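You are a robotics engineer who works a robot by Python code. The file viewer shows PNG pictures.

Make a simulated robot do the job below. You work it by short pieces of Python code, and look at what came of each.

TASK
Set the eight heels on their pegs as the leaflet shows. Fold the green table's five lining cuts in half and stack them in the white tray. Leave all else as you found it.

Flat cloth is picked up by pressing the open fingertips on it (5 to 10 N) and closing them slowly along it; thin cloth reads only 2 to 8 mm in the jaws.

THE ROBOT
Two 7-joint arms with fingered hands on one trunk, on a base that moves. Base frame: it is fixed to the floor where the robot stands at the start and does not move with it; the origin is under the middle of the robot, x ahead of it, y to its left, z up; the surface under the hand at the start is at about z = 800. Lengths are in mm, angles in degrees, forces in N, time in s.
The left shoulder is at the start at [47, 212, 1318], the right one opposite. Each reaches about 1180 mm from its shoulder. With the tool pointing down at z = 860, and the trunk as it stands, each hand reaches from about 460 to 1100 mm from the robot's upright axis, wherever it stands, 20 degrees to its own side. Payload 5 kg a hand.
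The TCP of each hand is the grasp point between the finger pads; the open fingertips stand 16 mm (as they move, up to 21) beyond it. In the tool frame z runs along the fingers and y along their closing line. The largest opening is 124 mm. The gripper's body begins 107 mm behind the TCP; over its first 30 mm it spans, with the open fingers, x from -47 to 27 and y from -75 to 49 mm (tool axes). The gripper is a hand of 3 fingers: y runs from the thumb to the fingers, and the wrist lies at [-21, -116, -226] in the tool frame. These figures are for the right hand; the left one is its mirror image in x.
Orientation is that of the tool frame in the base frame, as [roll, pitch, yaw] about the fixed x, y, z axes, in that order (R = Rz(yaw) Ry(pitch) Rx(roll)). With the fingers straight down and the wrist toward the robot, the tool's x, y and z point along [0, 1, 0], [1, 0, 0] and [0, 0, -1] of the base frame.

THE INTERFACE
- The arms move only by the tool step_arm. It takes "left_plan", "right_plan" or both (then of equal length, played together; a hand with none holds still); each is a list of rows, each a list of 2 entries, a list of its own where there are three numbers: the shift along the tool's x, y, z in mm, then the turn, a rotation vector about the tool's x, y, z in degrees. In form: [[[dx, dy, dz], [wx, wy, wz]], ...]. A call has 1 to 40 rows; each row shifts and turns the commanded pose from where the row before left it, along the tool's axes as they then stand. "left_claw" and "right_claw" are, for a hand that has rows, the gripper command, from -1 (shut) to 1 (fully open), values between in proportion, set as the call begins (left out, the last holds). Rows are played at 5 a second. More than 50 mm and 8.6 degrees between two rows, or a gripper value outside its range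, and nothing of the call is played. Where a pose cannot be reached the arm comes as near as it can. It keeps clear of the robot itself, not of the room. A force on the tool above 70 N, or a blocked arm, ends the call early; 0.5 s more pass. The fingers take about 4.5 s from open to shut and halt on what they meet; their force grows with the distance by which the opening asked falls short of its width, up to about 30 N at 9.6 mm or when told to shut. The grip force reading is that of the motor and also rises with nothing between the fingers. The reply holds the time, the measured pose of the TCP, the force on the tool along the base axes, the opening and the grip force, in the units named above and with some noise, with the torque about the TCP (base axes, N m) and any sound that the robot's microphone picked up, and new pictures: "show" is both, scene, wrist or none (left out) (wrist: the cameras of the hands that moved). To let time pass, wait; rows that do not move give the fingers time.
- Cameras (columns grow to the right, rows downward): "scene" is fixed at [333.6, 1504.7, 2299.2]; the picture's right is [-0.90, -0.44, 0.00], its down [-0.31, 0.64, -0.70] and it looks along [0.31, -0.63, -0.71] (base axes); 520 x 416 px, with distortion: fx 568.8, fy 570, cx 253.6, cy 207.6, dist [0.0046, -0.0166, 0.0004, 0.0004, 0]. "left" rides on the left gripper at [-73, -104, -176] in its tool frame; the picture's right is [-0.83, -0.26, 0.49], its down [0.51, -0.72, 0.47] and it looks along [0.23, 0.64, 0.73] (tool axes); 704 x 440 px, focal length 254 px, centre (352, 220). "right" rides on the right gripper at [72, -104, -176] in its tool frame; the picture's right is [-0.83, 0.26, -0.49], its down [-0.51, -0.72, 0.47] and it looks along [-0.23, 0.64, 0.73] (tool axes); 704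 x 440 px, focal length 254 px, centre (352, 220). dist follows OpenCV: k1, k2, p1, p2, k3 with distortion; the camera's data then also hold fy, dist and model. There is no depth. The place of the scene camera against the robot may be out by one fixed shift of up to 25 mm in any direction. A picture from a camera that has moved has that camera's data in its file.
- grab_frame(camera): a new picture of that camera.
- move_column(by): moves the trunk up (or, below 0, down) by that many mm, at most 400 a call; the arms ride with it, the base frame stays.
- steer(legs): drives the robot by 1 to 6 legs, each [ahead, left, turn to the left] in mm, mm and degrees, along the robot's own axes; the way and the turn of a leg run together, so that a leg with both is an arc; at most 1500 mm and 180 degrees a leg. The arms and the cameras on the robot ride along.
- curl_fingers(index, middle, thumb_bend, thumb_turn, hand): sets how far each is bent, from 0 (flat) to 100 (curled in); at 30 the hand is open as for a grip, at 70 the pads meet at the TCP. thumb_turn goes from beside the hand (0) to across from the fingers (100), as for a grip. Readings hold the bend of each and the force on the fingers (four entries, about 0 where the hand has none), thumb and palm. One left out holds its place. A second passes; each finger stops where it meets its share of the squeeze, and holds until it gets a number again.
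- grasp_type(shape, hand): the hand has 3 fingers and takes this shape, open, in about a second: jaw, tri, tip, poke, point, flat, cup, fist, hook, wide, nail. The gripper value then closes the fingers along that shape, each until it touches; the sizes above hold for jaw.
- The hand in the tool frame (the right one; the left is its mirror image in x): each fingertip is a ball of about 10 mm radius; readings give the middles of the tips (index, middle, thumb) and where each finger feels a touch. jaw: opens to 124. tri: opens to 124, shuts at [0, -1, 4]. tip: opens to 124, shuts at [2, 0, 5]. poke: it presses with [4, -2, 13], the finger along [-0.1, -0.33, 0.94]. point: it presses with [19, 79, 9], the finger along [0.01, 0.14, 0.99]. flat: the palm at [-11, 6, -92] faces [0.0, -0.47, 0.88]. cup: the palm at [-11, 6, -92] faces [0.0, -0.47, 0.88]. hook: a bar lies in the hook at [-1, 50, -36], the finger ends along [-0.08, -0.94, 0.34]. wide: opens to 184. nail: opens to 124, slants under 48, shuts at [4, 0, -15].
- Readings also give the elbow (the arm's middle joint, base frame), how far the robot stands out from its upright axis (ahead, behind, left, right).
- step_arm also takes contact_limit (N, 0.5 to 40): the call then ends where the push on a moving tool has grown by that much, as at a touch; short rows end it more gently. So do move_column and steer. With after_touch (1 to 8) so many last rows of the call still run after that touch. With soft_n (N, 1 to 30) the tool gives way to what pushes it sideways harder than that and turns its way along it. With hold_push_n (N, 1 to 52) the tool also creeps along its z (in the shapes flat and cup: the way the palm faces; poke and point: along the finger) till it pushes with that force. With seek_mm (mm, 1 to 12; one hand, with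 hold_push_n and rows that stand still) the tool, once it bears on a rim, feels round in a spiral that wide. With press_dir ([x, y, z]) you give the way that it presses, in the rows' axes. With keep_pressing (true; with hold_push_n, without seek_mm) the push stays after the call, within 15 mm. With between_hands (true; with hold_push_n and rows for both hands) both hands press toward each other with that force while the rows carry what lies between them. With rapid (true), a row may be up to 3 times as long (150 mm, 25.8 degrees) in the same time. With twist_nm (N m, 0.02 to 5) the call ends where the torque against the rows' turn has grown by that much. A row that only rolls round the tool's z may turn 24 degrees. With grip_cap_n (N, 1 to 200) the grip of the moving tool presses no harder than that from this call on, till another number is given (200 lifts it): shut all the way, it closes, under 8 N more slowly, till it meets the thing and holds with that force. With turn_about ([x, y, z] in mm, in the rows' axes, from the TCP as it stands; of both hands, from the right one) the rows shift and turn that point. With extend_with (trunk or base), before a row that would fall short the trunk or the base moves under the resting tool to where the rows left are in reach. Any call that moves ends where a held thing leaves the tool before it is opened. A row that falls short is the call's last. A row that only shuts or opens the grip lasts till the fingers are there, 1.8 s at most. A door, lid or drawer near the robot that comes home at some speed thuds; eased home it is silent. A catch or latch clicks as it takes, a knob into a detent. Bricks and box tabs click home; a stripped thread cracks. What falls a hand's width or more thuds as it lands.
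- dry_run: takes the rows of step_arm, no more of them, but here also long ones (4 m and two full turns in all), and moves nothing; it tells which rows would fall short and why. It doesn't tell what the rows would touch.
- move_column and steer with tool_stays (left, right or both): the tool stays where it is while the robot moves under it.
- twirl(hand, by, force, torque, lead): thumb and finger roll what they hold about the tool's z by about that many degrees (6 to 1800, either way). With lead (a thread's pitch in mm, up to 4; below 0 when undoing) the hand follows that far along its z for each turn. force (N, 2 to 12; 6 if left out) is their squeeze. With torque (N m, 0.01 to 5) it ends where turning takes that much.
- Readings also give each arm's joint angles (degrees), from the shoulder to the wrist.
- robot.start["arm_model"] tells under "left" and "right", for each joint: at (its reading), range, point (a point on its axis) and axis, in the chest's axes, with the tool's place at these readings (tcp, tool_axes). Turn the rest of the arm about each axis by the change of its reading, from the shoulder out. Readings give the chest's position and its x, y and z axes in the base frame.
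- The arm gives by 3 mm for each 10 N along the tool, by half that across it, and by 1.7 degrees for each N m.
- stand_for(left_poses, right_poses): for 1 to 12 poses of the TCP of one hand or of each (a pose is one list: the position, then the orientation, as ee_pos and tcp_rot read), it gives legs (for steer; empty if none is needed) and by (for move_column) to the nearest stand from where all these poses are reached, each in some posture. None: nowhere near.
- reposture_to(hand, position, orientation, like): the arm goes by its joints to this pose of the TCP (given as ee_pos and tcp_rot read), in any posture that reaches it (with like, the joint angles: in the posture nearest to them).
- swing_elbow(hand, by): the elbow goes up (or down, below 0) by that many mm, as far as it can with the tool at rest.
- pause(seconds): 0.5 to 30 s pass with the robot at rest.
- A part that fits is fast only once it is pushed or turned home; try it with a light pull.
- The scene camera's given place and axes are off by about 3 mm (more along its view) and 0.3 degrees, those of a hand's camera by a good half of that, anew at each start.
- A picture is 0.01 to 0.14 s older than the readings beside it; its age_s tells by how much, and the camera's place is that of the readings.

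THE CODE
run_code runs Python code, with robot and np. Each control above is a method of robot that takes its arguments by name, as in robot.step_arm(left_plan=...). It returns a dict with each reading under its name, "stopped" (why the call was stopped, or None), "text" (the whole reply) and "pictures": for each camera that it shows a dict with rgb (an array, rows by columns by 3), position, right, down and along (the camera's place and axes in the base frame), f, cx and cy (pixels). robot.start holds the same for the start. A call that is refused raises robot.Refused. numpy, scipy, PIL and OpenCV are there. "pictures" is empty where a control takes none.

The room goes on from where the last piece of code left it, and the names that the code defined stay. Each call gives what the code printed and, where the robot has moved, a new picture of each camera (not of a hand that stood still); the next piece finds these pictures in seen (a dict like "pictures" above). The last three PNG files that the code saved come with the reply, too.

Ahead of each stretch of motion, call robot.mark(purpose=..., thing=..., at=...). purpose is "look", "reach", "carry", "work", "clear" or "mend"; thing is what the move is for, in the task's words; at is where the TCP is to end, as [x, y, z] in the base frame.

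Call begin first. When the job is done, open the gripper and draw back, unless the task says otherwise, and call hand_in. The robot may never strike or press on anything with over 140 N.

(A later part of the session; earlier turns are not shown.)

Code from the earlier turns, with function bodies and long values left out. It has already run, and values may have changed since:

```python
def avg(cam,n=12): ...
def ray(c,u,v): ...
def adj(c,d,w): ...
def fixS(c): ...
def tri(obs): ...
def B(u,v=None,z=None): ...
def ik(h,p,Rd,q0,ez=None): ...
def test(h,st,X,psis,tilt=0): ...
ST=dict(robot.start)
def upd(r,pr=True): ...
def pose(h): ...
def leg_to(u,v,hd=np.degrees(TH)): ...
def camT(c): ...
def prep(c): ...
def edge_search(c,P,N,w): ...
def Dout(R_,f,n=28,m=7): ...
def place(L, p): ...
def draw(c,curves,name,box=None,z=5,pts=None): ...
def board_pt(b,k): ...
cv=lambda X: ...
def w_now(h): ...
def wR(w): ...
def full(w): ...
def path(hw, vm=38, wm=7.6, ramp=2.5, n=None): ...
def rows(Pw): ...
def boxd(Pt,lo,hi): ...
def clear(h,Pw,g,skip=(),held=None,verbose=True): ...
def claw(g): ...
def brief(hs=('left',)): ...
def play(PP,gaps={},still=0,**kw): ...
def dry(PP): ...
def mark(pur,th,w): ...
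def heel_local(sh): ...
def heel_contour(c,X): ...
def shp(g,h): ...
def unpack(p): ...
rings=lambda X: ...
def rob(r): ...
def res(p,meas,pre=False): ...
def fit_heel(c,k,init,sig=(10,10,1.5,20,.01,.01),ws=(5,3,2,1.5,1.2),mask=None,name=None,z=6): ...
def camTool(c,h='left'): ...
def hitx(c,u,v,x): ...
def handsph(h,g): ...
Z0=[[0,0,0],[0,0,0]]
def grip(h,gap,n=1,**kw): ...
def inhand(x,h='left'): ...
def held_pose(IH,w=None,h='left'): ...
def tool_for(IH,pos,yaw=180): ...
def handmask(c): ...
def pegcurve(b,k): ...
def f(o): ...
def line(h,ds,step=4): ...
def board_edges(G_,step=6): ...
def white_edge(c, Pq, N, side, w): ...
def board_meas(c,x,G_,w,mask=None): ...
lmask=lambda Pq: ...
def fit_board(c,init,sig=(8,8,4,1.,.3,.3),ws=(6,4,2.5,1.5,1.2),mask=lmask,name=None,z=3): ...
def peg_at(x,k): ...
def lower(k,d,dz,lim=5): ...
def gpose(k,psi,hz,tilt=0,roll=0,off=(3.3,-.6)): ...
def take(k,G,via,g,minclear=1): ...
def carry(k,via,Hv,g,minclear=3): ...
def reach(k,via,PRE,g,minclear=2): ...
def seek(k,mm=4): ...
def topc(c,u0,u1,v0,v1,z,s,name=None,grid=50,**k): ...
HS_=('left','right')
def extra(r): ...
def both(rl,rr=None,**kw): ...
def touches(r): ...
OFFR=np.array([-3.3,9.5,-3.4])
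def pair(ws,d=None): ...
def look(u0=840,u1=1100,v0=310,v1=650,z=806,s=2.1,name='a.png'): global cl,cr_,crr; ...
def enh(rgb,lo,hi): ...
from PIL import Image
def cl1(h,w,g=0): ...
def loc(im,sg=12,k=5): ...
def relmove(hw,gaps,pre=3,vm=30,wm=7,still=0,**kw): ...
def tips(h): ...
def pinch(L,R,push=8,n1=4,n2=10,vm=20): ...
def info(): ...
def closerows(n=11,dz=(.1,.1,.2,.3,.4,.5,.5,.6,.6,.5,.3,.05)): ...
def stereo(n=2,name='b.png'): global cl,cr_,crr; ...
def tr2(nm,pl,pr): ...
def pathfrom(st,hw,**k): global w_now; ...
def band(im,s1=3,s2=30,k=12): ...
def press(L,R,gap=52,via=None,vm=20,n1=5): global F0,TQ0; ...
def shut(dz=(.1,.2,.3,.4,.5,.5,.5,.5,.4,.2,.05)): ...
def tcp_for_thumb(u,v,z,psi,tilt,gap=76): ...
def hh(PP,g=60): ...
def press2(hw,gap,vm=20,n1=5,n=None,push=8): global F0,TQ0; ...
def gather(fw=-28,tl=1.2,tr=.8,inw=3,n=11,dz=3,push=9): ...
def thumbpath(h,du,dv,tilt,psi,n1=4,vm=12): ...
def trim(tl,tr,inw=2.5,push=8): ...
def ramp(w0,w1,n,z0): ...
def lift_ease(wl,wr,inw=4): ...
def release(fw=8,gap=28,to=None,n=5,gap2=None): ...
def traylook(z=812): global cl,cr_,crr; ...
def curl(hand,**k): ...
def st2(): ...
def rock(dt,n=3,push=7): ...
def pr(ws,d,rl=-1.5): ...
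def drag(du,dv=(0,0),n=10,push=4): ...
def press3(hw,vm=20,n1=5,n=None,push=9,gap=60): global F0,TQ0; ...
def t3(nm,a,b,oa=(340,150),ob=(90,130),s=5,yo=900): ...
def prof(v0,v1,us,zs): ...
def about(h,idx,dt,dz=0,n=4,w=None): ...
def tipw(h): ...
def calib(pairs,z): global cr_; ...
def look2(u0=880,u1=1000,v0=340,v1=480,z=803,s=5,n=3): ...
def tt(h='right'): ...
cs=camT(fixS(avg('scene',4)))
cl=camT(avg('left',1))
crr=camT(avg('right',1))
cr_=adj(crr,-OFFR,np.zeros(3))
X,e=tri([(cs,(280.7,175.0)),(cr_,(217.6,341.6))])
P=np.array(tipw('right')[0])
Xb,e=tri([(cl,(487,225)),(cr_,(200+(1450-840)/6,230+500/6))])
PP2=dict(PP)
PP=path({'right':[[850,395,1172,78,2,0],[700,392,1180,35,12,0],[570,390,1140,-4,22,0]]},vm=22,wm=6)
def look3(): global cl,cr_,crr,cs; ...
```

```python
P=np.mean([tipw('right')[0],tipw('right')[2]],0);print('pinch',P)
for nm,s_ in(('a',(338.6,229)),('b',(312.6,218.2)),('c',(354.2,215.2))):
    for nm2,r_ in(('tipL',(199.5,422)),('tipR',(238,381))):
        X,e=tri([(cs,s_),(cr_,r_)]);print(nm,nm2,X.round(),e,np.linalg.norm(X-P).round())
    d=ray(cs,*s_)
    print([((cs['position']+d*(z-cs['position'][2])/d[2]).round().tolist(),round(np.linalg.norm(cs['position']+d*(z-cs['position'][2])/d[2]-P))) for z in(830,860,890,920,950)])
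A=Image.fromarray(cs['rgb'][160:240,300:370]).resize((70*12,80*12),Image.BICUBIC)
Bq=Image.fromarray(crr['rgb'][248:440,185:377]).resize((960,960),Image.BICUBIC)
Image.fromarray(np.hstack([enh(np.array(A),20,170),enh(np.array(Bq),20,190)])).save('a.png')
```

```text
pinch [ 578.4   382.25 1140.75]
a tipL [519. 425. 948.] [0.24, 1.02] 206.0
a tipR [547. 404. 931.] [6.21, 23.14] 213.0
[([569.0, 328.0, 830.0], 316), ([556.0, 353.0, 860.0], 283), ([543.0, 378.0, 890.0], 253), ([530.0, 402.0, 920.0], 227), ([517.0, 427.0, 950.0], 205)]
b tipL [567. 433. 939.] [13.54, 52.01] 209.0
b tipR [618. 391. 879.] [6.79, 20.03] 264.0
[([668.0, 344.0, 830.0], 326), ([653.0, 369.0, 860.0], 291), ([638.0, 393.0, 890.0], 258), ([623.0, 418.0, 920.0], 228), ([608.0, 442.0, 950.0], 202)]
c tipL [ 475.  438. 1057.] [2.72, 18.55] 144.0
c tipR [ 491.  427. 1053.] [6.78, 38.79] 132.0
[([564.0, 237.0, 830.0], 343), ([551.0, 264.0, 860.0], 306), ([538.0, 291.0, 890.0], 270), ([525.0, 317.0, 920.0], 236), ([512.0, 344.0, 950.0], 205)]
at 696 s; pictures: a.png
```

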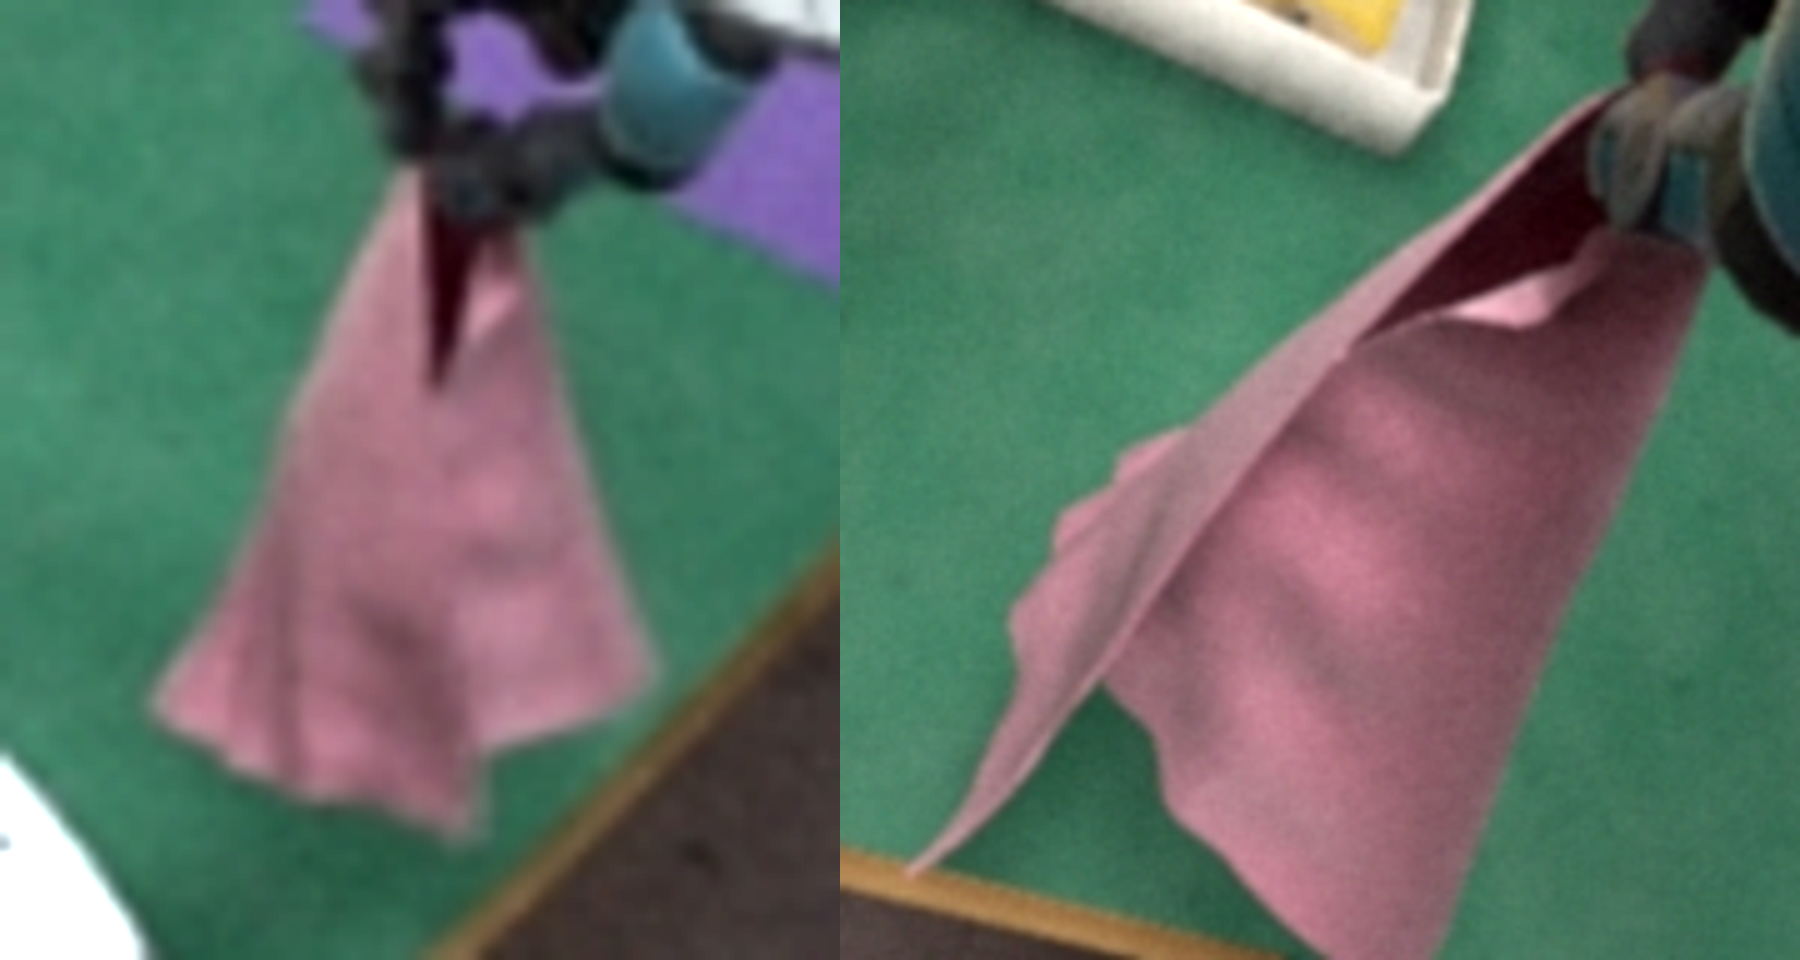

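```python
print(wR([0,0,0,25,0,-60]).round(2))
PP=path({'right':[[650,260,1150,-12,20,0],[750,150,1150,-18,18,0]],'left':[[770,520,1000,5,12,-25],[650,320,1010,25,10,-58]]},vm=22,wm=6)
r=dry(PP);b=clear('right',PP['right'],0);b=clear('left',PP['left'],100);print(hh(PP,100))
```

```text
[[-0.21  0.91  0.37]
 [ 0.45  0.42 -0.78]
 [-0.87  0.   -0.5 ]]
left hand would fall short: row 21 (row 21: joint 4 at its end (1 is at the shoulder); short by 5.0 mm and 1.0 degrees; the last pose is in reach with the trunk moved by 50.0 mm; with extend_with the robot looks for a place from which the rows are in reach)
left fingertips at the last pose, as now bent (base frame): [[764.0, 159.0, 1019.0], [762.0, 172.0, 998.0], [698.0, 141.0, 1007.0]]
right fingertips at the last pose, as now bent (base frame): [[778.0, -46.0, 1151.0], [737.0, -38.0, 1217.0], [760.0, -38.0, 1146.0]]
right 21 rows; ik err 0.0; q [ 128.   31. -109.  129.   48.  -97.  116.] 
left 21 rows; ik err 25.6; q [  6. -17.  12. 142.  24. -67.  31.] 
(np.float64(156.6), 14, (np.int64(36), np.int64(36)), 40)
at 696 s; pictures: scene
```

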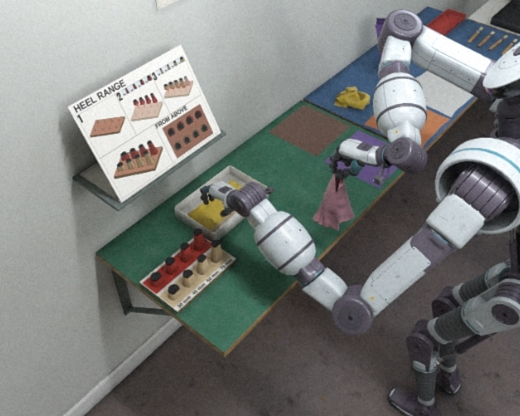

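```python
PP=path({'right':[[720,250,1150,-12,20,0],[900,130,1150,-18,20,0]],'left':[[830,480,1000,5,12,-28],[800,310,1015,22,10,-58]]},vm=24,wm=6)
r=dry(PP);b=clear('right',PP['right'],0);b=clear('left',PP['left'],100);print(hh(PP,100))
if 'every row' in r['text']:
    robot.mark(purpose='mend',thing='pink lining cut, free corner',at=B(800,310,1015).tolist())
    r=upd(robot.step_arm(left_plan=rows(PP['left'])+[Z0]*2,right_plan=rows(PP['right'])+[Z0]*2,left_claw=claw(90)));brief(HS_);extra(r);print(ST['left_shape'],ST['left_fingertips'])
    look3()
```

```text
every row is in reach
left fingertips at the last pose, as now bent (base frame): [[907.0, 108.0, 1025.0], [905.0, 121.0, 1003.0], [840.0, 94.0, 1012.0]]
right fingertips at the last pose, as now bent (base frame): [[919.0, -102.0, 1151.0], [876.0, -93.0, 1215.0], [902.0, -94.0, 1146.0]]
right 21 rows; ik err 0.0; q [ 127.   30. -112.  110.   44.  -83.  105.] 
left 21 rows; ik err 0.0; q [ 23.  -7.   7. 126.  20. -67.  42.] 
(np.float64(140.3), 15, (np.int64(36), np.int64(36)), 40)
t 700.5 left [ 798.7  310.5 1013.9   21.4   10.4  -57.9] F [0.3 0.3 0.2] gap 90.8 grip 0.1 ff [0.1, 0.0, 0.1, 0.0, 0.0, 0.0] q [ 23.  13.  -5. 126.  19. -59.  64.] el [230. 509. 857.]
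t 700.5 right [ 901.5  131.2 1149.7  -17.7   20.1   -0.1] F [ 0.1  0.4 -0.7] gap 10.4 grip 14.9 ff [0.0, 0.0, 0.0, 0.1, 0.0, 0.0] q [ 132.   28. -118.  110.   46.  -80.  109.] el [ 566. -220. 1475.]
jaw [[-8.2, 53.0, 5.4], [16.4, 54.1, 4.7], [-0.1, -56.0, 4.5]]
at 702 s; pictures: scene, right, left, b.png, a.png
```

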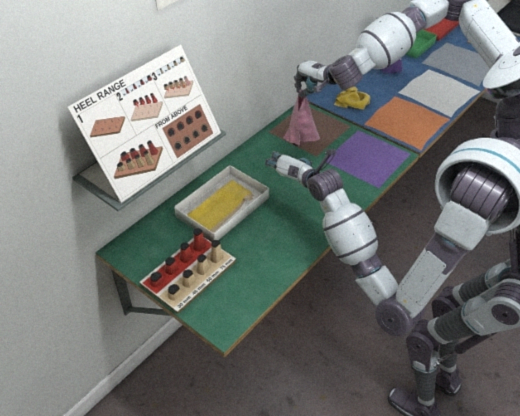

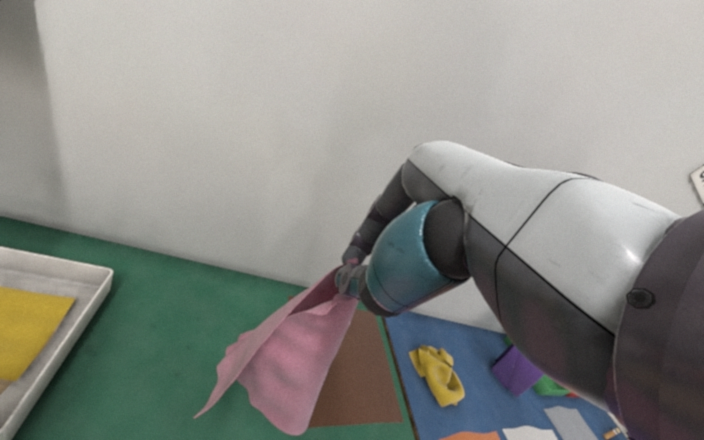

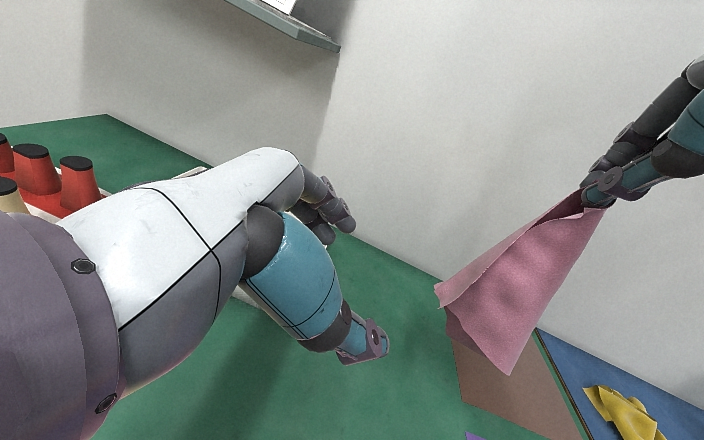

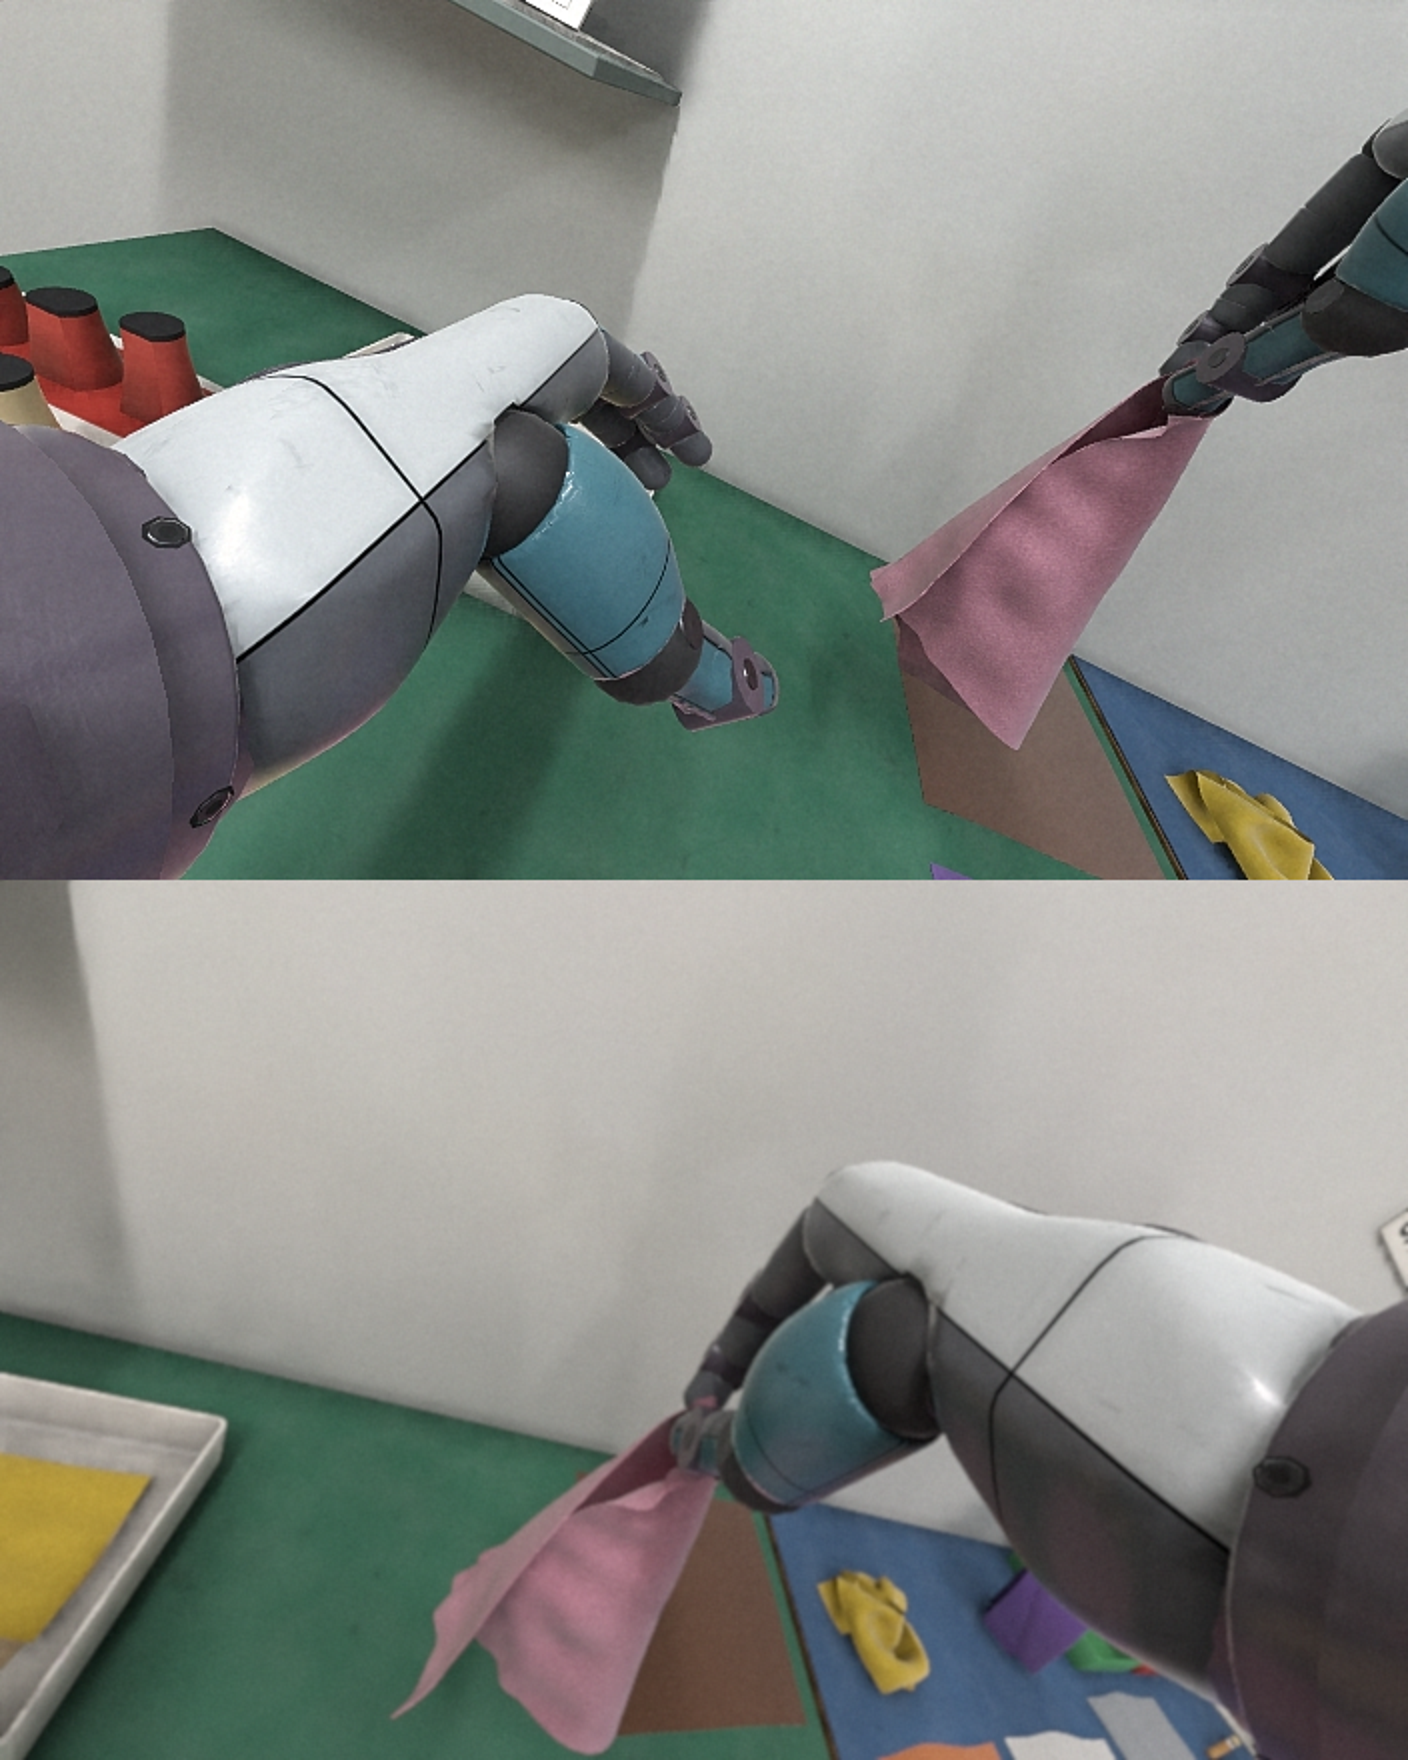

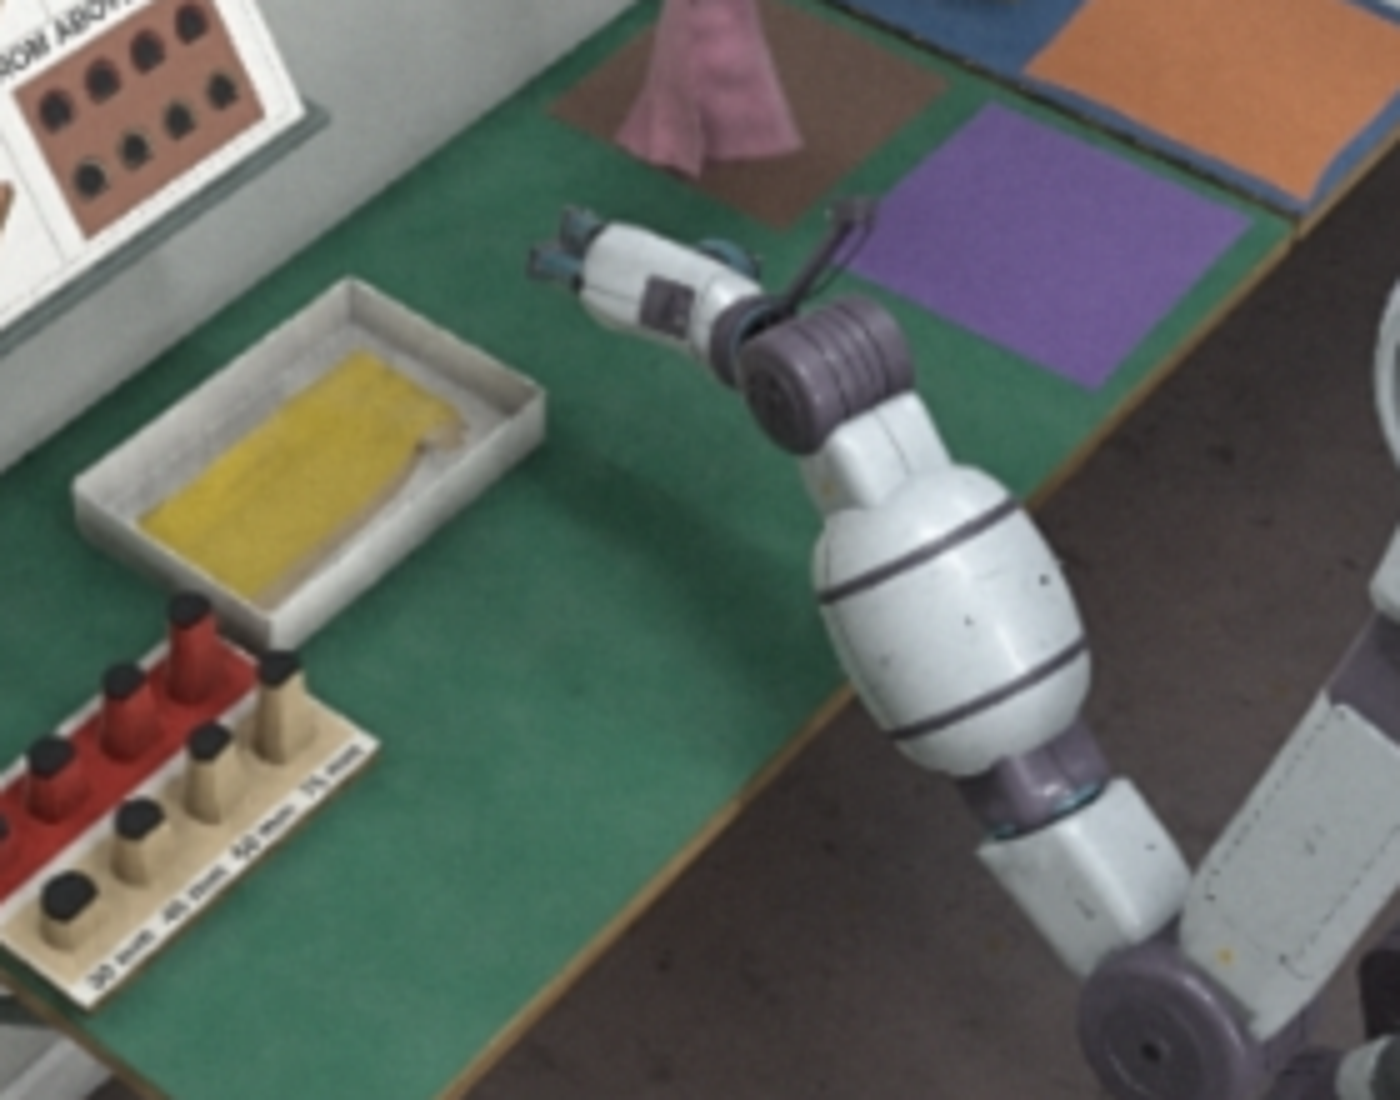

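```python
X,e=tri([(cs,(299,145.2)),(cr_,(194.8,419.8)),(cl,(439.8,310.3))]);print(X.round(1),e)
X2,e=tri([(cr_,(194.8,419.8)),(cl,(439.8,310.3))]);print(X2.round(1),e)
P=np.mean([tipw('right')[0],tipw('right')[2]],0);print('pinch',P,np.linalg.norm(P-X))
Xr,e=tri([(cr_,(238,380)),(cl,(447,307))]);print('right wing tip',Xr.round(1),e)
Xc,e=tri([(cr_,(300,436)),(cl,(509,374)),(cs,(320,139))]);print('c',Xc.round(1),e)
Xb,e=tri([(cl,(449,330)),(cs,(283,138))]);print('b',Xb.round(1),e)
A=Image.fromarray(cl['rgb'][250:390,410:550]).resize((980,980),Image.BICUBIC);A.save('a.png')
```

```text
[856.7 185.4 966.2] [1.07, 1.63, 3.12]
[855.4 185.9 971.4] [1.22, 1.09]
pinch [ 909.95  122.   1151.65] 203.11535307928648
right wing tip [899.9 146.4 942.8] [2.53, 2.41]
c [845.5  62.9 929.4] [2.18, 4.25, 1.79]
b [1125.   -78.5  691.7] [1.06, 0.62]
at 702 s; pictures: a.png
```

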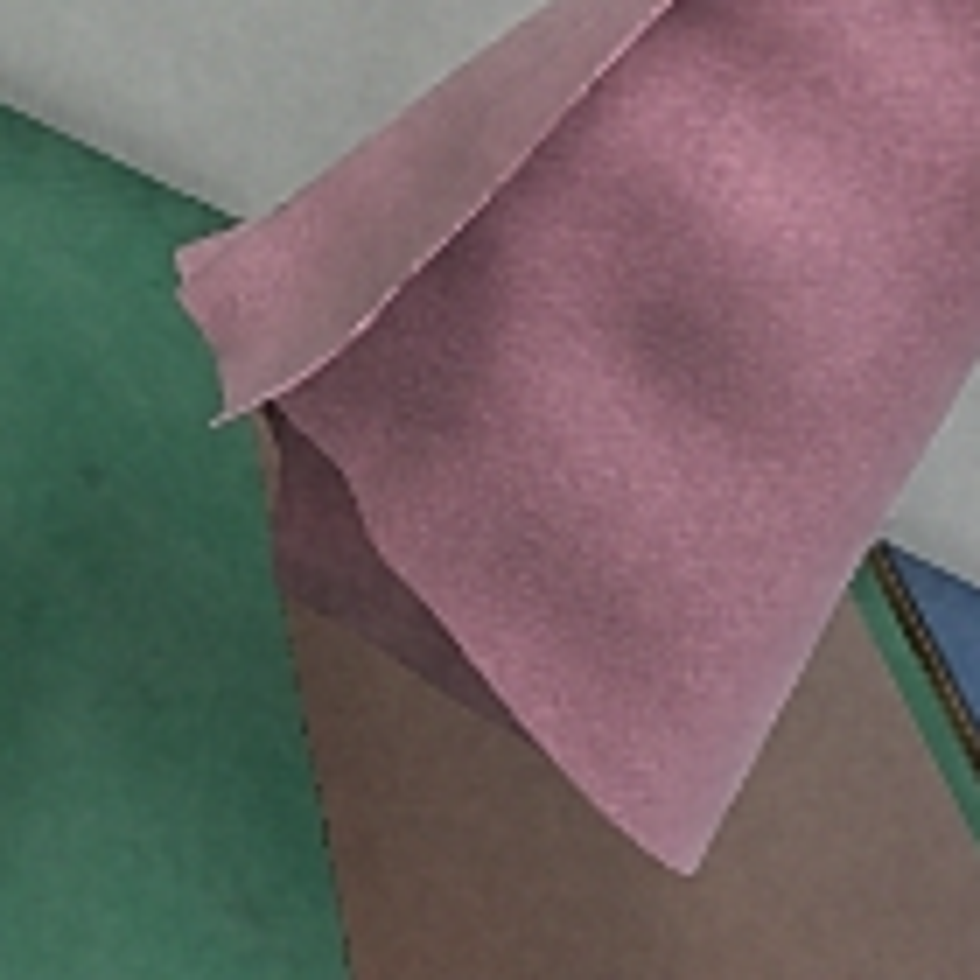

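```python
robot.mark(purpose='mend',thing='pink lining cut, free corner',at=B(877,165,980).tolist())
PP=path({'left':[[838,222,992,30,8,-60],[877,165,980,32,8,-60]]},vm=22,wm=6)
r=dry(PP);b=clear('left',PP['left'],80);P2=dict(PP);P2['right']=np.array([w_now('right')]*len(PP['left']));print(hh(P2,80))
if 'every row' in r['text']:
    play(PP,gaps={'left':60},still=1);print(tipw('left'))
    look3()
```

```text
every row is in reach
left fingertips at the last pose, as now bent (base frame): [[944.0, -44.0, 989.0], [940.0, -32.0, 968.0], [842.0, -85.0, 975.0]]
left 11 rows; ik err 0.0; q [ 28.  -7. -14. 112.  -9. -53.  71.] 
(np.float64(109.1), 11, (np.int64(36), np.int64(25)), 40)
t 705.0 left [878.2 165.  980.5  32.    8.  -59.9] F [0.4 0.2 0.5] gap 59.2 grip 0.0 ff [0.0, 0.0, 0.0, 0.0, 0.1, 0.1] q [ 36.  13. -31. 112. -11. -58.  99.] el [331. 488. 881.]
["left joints allow a turn about the tool's z of: [330.0, -100.0]"]
[[913.4, 182.0, 988.4], [906.9, 192.6, 967.1], [848.1, 136.8, 975.9]]
at 706 s; pictures: scene, left, b.png, a.png
```

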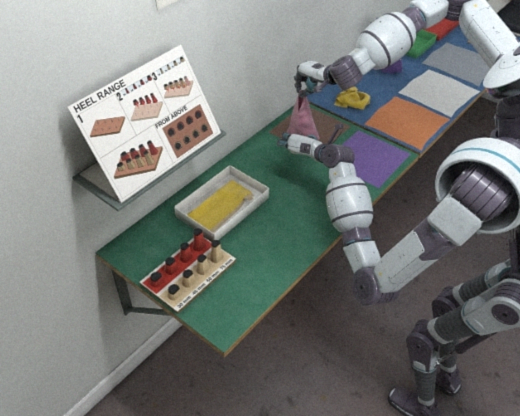

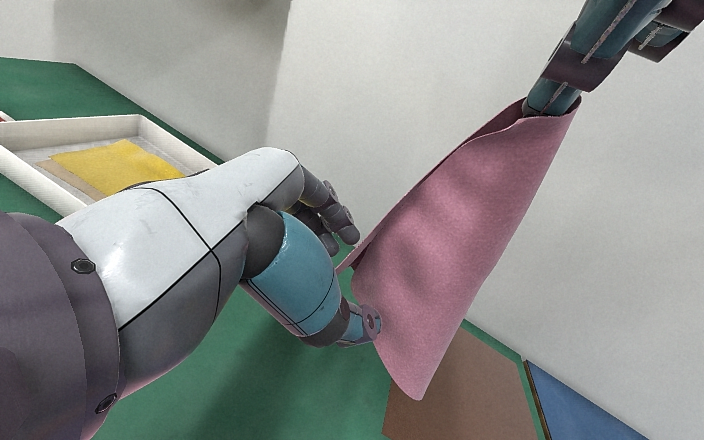

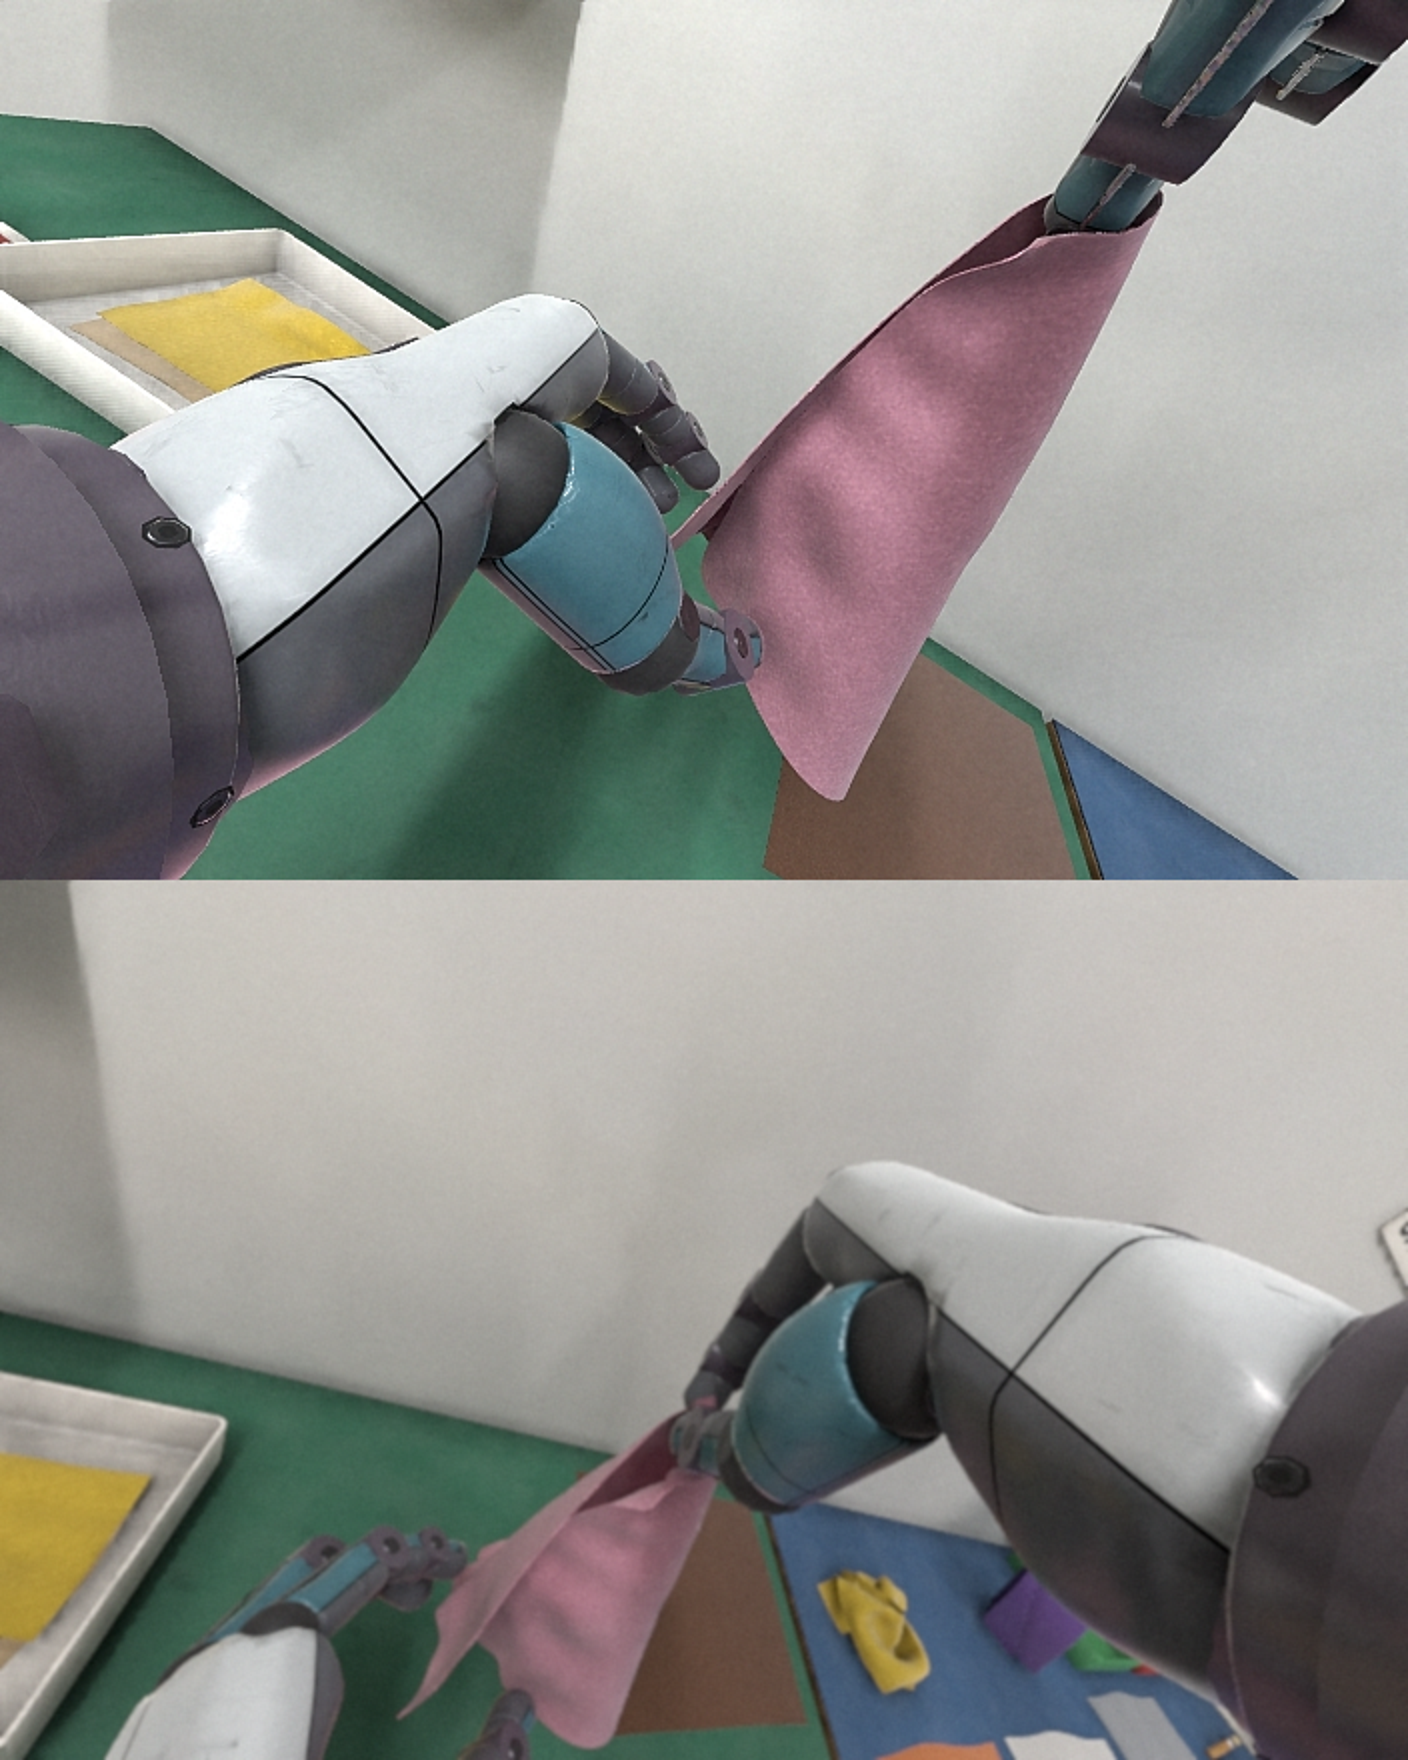

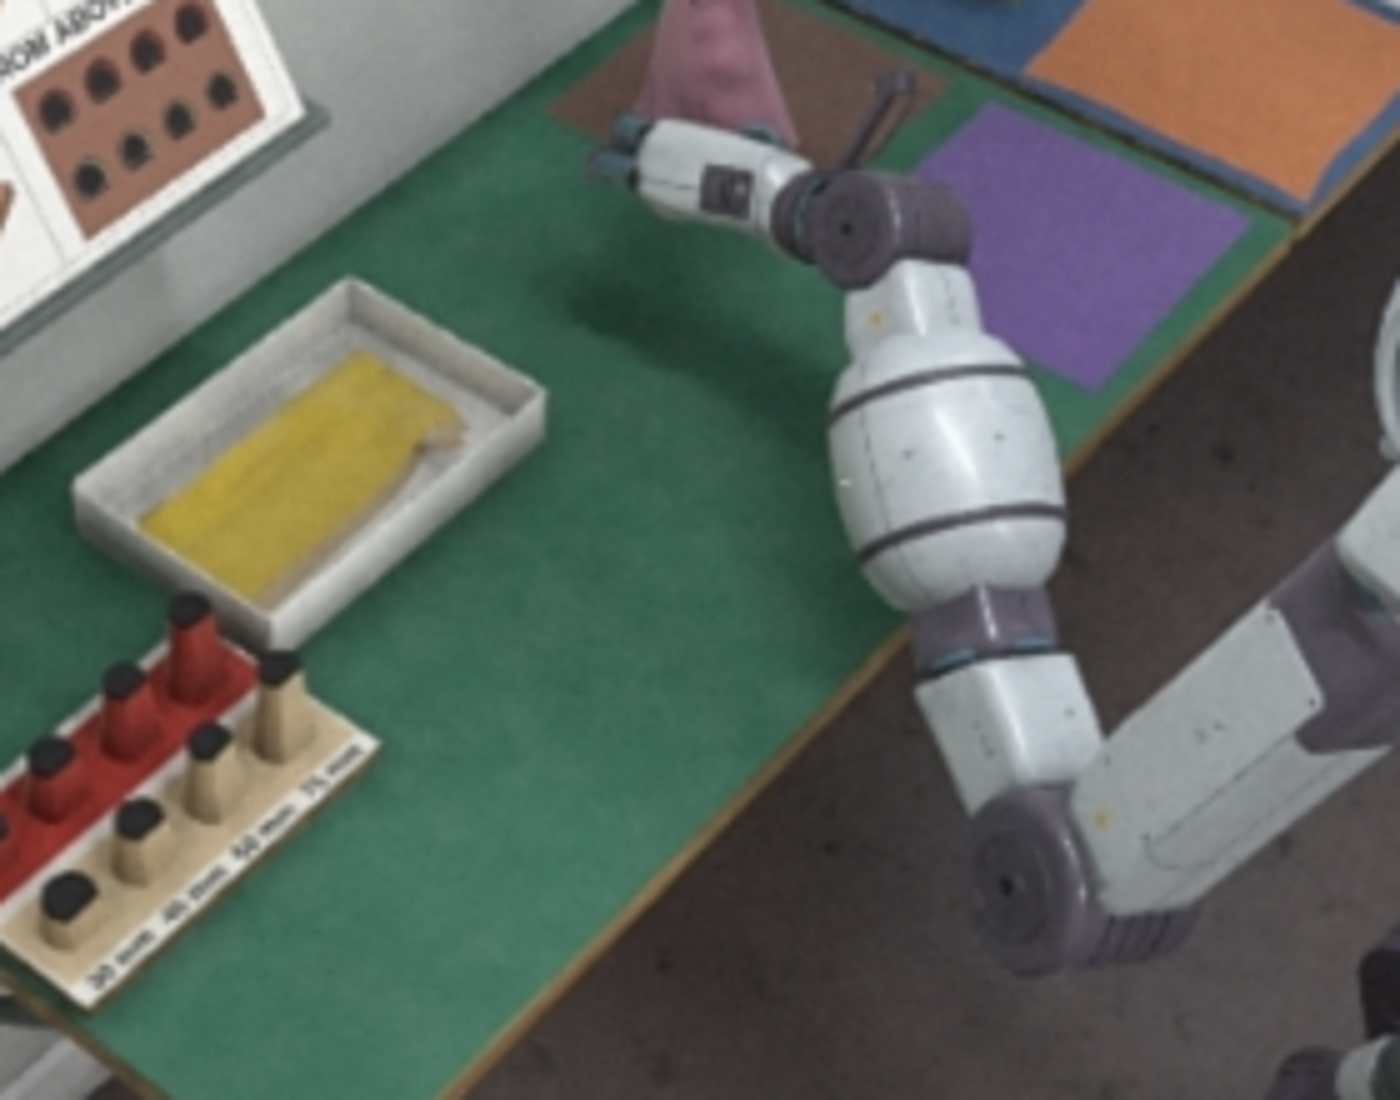

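```python
r=upd(robot.step_arm(left_plan=[[[0,2,0],[0,0,0]]]*2+[Z0]*6,left_claw=-1,grip_cap_n=15));brief(['left']);extra(r);print(ST['left_fingertips'])
look3()
dP=np.mean(tipw('left'),0)-P;print(dP,np.linalg.norm(dP))
```

```text
t 707.9 left [881.  167.5 980.   32.    8.  -59.9] F [0.5 0.1 0.1] gap 2.9 grip 0.1 ff [0.1, 0.0, 0.1, 0.0, 0.0, 0.0] q [ 36.  13. -30. 112. -10. -57.  98.] el [332. 491. 881.]
[[-9.5, 7.7, 5.6], [16.2, 12.8, 5.6], [0.0, -15.4, 5.0]]
[ -25.11666667   43.93333333 -176.15      ] 183.27522260857373
at 709 s; pictures: scene, left, b.png, a.png
```

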